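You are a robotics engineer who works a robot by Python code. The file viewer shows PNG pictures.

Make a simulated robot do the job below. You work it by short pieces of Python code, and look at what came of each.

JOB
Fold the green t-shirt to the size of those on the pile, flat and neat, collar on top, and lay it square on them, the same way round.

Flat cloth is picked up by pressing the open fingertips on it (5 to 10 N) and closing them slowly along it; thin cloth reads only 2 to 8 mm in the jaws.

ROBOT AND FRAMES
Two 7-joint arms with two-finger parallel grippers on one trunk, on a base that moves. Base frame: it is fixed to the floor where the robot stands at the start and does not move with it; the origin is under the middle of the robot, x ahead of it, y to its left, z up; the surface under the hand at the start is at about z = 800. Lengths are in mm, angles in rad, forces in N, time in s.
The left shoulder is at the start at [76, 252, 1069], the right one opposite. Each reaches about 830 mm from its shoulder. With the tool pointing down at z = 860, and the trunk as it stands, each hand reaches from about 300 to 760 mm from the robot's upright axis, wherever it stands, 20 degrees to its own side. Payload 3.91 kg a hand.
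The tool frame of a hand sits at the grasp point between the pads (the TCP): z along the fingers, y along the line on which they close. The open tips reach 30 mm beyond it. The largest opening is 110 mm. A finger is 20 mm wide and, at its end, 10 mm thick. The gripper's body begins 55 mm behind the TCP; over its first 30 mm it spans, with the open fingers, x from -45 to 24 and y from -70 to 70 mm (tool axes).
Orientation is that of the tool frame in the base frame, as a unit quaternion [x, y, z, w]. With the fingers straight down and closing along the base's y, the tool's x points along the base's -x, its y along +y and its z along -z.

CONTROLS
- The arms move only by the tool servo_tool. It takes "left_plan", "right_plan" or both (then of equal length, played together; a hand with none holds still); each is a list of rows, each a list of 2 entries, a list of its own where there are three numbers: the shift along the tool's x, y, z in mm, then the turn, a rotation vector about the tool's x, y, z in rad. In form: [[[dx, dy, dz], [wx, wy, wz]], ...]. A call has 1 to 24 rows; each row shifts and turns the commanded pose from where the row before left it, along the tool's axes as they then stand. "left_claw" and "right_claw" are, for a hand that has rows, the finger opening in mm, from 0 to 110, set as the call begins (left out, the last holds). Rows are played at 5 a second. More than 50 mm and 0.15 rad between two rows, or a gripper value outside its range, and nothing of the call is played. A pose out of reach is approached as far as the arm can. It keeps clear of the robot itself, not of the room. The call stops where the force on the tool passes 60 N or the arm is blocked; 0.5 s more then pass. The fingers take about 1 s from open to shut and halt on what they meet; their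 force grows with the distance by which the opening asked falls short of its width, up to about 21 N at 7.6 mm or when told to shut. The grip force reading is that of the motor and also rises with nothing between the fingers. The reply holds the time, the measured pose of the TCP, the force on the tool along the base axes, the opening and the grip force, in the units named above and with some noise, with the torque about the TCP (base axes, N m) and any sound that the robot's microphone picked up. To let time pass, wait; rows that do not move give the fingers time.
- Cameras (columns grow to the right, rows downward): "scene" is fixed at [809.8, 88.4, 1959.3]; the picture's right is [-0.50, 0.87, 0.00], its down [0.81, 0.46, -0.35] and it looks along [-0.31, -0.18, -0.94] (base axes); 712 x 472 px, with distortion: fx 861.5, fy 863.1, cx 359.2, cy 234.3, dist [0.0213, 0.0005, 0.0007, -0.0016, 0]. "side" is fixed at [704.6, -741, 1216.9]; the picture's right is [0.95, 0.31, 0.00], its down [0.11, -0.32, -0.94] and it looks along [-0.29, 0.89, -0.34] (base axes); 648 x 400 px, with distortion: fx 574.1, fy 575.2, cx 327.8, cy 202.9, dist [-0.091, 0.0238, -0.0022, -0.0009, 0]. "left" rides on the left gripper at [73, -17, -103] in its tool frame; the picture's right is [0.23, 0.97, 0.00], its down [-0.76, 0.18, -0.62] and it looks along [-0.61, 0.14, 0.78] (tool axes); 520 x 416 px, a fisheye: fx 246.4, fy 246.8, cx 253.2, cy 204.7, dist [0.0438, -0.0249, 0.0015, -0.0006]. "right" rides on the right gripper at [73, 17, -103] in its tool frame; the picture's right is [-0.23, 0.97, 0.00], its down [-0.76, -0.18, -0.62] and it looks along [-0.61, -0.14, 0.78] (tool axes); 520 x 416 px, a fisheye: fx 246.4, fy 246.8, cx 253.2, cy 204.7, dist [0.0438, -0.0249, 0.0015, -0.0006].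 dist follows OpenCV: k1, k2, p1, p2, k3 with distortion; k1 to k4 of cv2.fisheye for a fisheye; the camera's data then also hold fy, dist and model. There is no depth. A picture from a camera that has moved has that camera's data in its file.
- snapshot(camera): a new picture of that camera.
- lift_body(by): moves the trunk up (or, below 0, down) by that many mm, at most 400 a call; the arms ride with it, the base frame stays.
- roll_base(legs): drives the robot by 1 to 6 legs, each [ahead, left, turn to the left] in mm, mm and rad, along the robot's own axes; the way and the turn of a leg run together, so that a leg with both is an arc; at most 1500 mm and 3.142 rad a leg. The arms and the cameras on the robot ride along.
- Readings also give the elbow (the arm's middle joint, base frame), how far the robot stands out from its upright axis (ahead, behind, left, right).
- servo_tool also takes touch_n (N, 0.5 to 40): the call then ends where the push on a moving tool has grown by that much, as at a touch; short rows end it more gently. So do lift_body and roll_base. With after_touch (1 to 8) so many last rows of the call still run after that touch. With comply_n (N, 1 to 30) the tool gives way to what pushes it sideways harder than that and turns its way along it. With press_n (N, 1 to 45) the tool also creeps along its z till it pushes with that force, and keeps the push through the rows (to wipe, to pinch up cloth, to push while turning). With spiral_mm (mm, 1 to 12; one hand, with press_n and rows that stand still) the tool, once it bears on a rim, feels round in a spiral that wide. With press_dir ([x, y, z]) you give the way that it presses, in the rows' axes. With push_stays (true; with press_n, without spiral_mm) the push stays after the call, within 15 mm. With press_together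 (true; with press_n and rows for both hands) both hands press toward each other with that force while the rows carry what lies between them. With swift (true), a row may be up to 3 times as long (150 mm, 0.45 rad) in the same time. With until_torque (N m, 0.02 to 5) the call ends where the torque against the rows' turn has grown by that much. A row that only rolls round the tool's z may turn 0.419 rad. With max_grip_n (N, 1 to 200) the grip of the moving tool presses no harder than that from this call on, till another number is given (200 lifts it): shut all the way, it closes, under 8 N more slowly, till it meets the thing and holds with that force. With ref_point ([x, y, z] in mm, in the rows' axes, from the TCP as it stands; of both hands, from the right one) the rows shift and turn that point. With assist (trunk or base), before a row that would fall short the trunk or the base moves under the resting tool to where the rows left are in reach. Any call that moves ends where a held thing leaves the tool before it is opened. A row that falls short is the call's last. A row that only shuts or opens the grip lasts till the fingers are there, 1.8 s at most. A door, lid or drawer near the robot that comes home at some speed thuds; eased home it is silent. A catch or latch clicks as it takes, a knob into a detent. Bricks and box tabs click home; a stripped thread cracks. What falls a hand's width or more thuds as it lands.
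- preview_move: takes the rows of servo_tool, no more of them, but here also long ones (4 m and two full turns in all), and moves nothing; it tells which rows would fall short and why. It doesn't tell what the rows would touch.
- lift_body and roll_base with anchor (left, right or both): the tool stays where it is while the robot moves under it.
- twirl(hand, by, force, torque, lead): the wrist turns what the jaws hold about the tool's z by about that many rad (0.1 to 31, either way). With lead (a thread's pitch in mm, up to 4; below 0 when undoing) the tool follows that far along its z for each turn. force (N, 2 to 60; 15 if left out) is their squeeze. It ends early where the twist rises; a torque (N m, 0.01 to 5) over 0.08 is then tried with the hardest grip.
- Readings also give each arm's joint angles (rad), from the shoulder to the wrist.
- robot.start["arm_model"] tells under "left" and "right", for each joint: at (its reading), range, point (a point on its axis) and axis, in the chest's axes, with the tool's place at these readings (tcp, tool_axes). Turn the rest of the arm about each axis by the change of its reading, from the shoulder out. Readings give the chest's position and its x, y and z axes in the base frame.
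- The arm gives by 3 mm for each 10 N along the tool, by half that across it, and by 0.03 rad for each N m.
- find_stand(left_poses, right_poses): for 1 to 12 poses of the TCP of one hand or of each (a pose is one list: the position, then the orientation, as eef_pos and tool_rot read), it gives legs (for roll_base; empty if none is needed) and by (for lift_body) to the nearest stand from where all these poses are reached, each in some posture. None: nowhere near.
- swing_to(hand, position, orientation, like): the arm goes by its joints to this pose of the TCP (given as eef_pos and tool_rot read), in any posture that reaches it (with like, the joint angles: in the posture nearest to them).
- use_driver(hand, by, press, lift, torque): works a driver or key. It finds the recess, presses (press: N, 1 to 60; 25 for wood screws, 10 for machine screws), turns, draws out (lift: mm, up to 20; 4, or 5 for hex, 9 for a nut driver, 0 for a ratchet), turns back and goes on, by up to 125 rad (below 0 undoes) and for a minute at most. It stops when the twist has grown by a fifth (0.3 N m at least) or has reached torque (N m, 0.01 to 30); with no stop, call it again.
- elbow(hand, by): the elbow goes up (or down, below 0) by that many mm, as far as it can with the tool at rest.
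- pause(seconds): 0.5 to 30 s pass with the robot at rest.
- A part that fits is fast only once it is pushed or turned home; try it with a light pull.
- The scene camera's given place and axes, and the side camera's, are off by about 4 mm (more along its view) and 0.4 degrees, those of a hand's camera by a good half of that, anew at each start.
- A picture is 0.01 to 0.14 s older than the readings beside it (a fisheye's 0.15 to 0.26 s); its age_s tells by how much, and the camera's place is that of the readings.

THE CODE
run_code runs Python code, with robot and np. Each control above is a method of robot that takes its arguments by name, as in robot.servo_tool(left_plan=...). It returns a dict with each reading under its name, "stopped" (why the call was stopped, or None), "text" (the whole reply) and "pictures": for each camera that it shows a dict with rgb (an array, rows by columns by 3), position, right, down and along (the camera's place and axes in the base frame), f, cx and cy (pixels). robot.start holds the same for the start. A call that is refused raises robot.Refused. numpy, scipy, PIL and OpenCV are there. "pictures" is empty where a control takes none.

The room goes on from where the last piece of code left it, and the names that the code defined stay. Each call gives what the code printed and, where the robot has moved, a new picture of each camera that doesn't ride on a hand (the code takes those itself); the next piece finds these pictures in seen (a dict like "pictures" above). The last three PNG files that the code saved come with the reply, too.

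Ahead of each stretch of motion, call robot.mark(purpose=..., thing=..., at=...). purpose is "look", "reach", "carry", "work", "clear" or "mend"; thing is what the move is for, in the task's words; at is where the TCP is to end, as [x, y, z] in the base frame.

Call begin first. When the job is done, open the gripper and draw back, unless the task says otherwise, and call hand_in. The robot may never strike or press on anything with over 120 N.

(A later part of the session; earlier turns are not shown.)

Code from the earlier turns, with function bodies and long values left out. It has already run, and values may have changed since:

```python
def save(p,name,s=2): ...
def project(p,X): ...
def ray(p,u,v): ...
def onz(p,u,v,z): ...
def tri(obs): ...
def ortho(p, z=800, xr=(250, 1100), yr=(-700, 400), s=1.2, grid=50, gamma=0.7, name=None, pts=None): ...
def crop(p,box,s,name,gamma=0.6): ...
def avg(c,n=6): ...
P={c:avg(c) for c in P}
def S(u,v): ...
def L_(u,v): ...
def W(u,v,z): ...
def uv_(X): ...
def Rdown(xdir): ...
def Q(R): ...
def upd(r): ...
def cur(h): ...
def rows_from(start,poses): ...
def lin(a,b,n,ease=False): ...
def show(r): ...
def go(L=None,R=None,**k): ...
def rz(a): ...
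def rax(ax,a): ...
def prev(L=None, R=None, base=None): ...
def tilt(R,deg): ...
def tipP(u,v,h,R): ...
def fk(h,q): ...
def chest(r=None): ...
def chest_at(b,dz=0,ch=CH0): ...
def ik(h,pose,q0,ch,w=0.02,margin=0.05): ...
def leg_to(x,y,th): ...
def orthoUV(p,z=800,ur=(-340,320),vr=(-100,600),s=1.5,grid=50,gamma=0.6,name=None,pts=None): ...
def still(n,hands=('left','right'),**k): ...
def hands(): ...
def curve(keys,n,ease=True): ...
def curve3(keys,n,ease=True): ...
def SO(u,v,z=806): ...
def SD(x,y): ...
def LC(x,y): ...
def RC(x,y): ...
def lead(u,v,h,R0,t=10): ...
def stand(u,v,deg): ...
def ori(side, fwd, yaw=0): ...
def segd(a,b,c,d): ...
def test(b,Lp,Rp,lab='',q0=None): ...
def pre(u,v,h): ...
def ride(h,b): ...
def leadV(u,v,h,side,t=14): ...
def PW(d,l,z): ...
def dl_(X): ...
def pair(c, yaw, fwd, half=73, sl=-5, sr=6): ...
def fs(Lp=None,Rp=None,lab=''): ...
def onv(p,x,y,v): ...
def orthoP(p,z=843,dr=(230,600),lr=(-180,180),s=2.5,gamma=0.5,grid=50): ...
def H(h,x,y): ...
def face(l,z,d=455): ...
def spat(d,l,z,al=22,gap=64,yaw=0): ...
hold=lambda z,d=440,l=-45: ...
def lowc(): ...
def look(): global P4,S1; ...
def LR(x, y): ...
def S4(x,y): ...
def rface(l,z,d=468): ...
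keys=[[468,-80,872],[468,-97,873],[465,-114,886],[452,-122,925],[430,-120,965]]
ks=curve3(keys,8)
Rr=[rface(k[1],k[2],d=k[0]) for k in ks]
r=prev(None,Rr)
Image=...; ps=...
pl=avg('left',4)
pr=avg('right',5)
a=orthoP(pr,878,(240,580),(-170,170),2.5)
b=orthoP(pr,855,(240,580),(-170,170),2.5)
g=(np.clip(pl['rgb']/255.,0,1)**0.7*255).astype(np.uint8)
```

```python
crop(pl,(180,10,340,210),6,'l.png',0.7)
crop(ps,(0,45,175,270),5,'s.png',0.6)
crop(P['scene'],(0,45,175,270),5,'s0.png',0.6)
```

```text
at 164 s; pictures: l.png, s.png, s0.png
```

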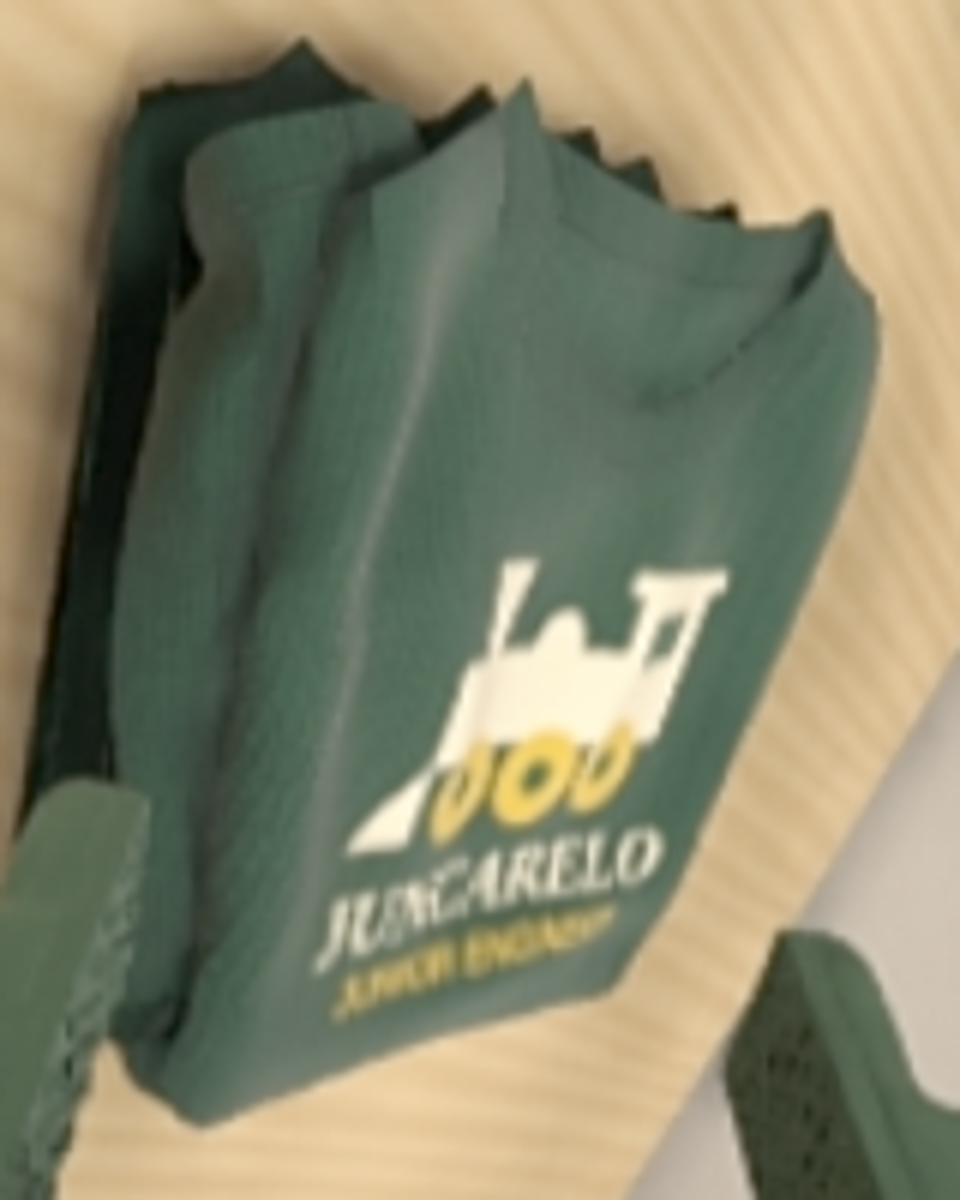

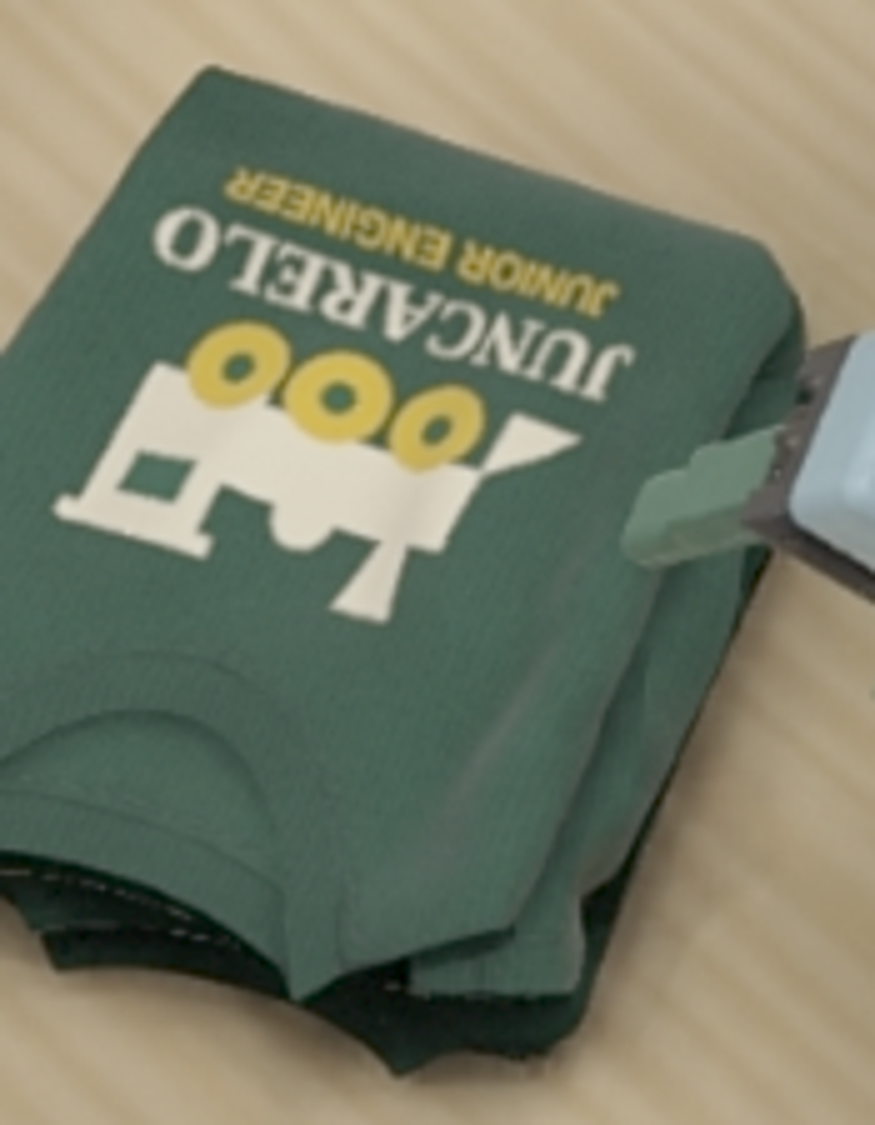

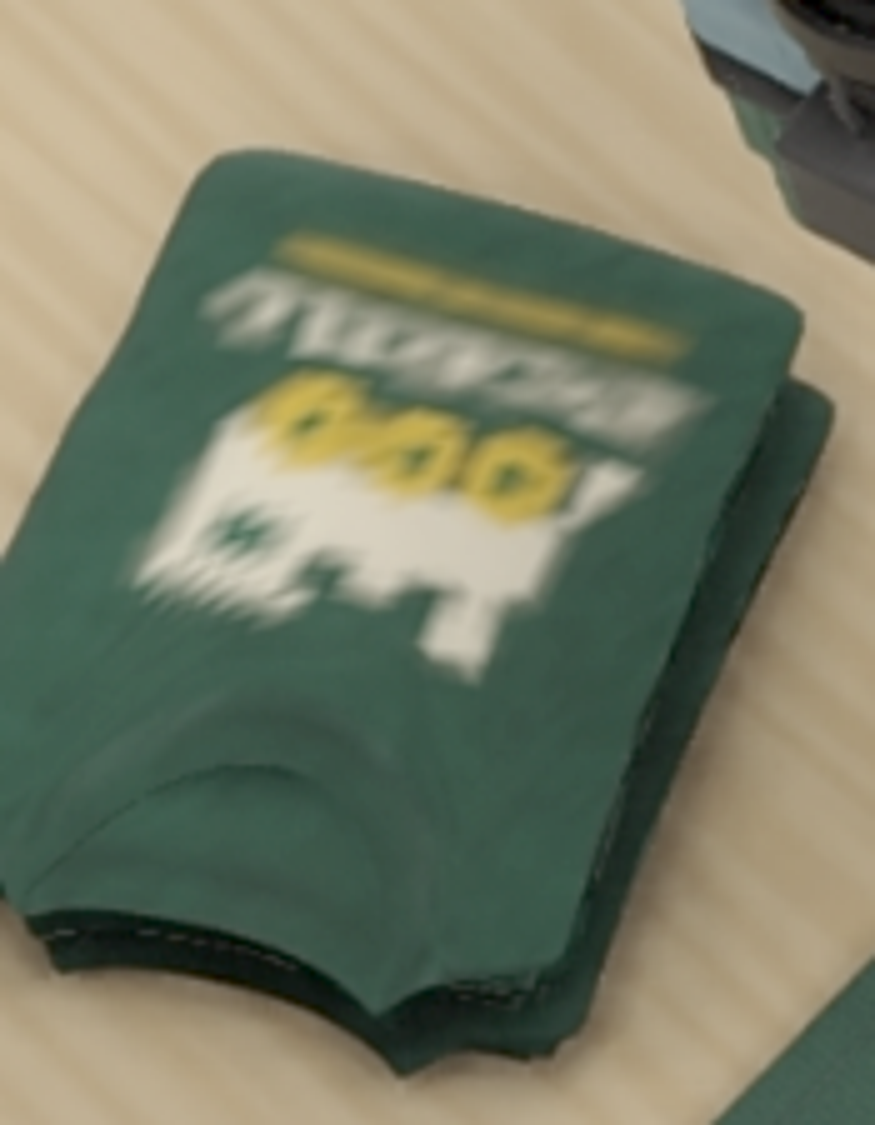

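```python
for nm,obs in (('right shoulder',[(pr,247,139.4),(pl,180+875/6,10+305/6)]),('right fold corner',[(pr,220+1190/5,105+360/5),(pl,180+610/6,10+992/6),(ps,210/5,45+68/5)]),('left shoulder',[(pl,180+372/6,10+192/6),(ps,512/5,45+928/5)]),('left collar tip',[(pl,180+527/6,10+80/6),(ps,300/5,45+998/5)]),('left hem corner',[(pl,180+190/6,10+150/6),(ps,578/5,45+992/5)]),('left fold corner',[(pl,180+200/6,10+1128/6),(ps,760/5,45+243/5)])):
    X,e=tri(obs);print(nm,dl_(X).round(0),e)
cl=cur('left');cr=cur('right')
dl0=dl_(cl[0]);print(dl0,dl_(cr[0]))
Lp=lin(cl,(PW(dl0[0]-50,dl0[1]+50,1055),cl[1]),6,True)
dr0=dl_(cr[0])
Rp=lin(cr,(PW(dr0[0]-70,dr0[1]-15,1030),cr[1]),6,True)
r=prev(Lp,Rp)
if 'short' not in r['text']:
    robot.mark(purpose='clear',thing='green t-shirt',at=[float(v) for v in Rp[-1][0]])
    go(Lp,Rp,left_claw=110,right_claw=110)
    ps=avg('scene',4);pr=avg('right',3)
    crop(ps,(0,45,175,270),5,'s.png',0.6)
    Image.fromarray((np.clip(pr['rgb']/255.,0,1)**0.7*255).astype(np.uint8)).resize((1040,832),Image.BICUBIC).save('r.png')
```

```text
right shoulder [ 499. -101.  869.] [array([-7.7, -0. ]), array([-3.6,  3.1])]
right fold corner [281. -80. 879.] [array([-0.5, -1.8]), array([ 1.5, -0.5]), array([ 2.8, -0.4])]
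left shoulder [506. 101. 882.] [array([-0.4, -0.9]), array([-0.1, -0.8])]
left collar tip [534.  45. 860.] [array([-0.2, -0.5]), array([-0.1, -0.5])]
left hem corner [506. 106. 836.] [array([-0.2, -0.4]), array([-0.1, -0.4])]
left fold corner [289.  90. 877.] [array([ 1.2, -1.3]), array([ 1.8, -0.7])]
[ 440.7  206.9 1025.5] [ 416.6 -129.3  991.8]
every row is in reach
t 165.3 stopped None
  left [ 472.9 -290.4 1055.2] uv [-113.2   50.8 1055.2] F [0.3, -0.2, 0.5] gap 110.1 g 0.0 q [ 2.34  0.79 -1.92  2.51  0.9  -0.93 -0.3 ] el [605.2, 93.0, 1262.0]
  right [ 523.8 -690.4 1030.6] uv [   4.1 -335.  1030.6] F [0.3, 1.2, -0.6] gap 110.1 g 0.1 q [ 1.84  0.64 -1.28  1.25  1.51 -1.32 -1.81] el [142.0, -678.0, 1153.2]
  base [100.1, -137.0, -0.588] chest [129.4, -154.2, 1186.0]
at 165 s; pictures: scene, side, s.png, r.png
```

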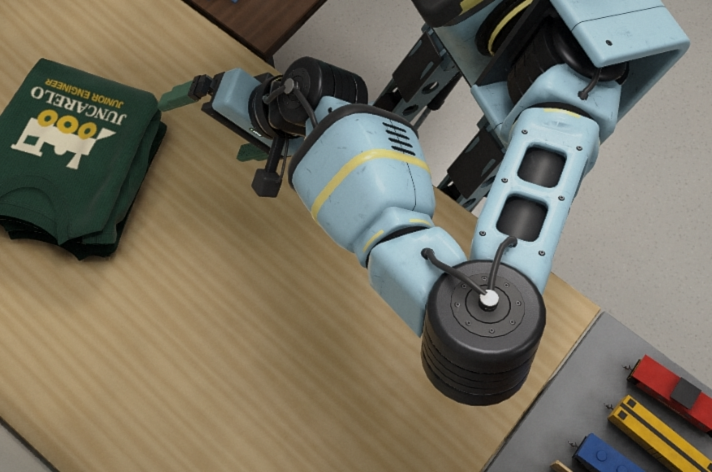

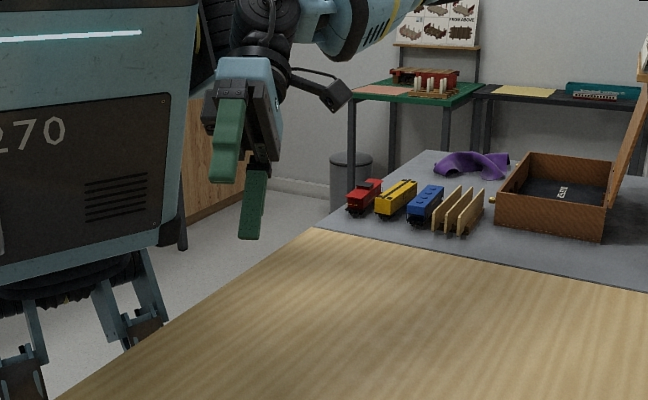

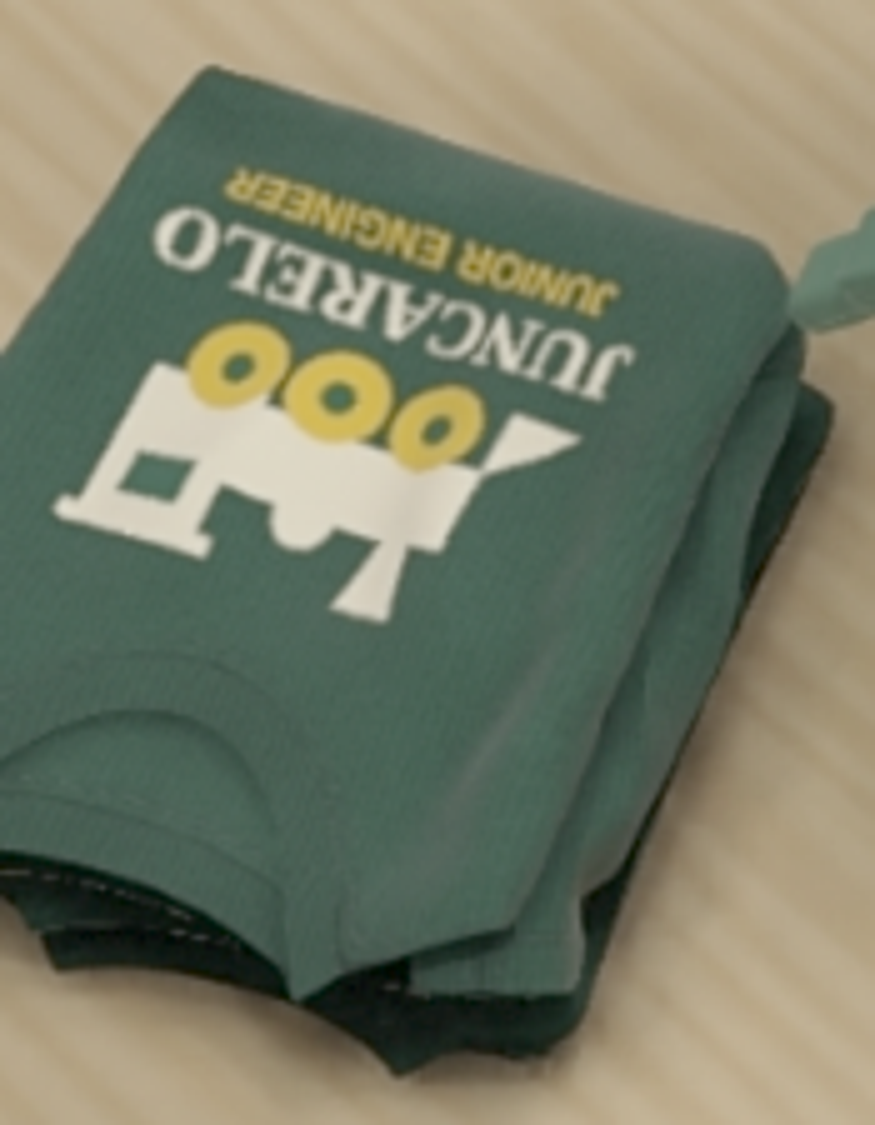

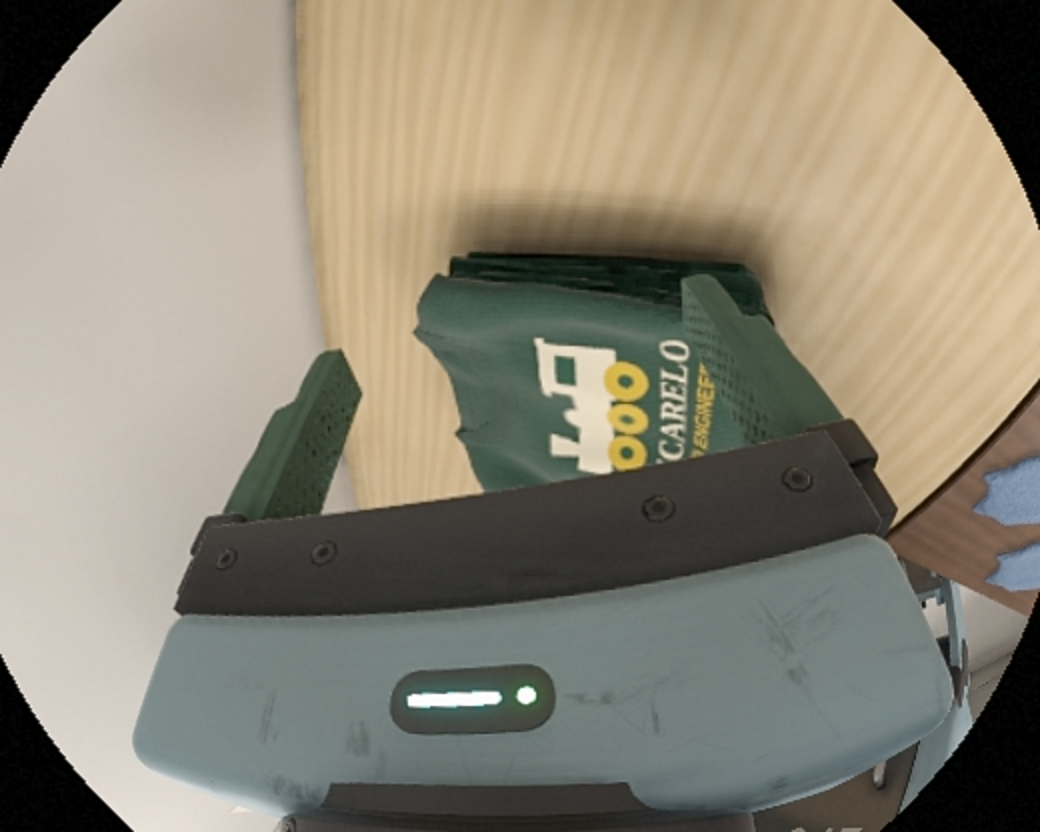

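Request:
hand_in()

```text
Handed in.
```

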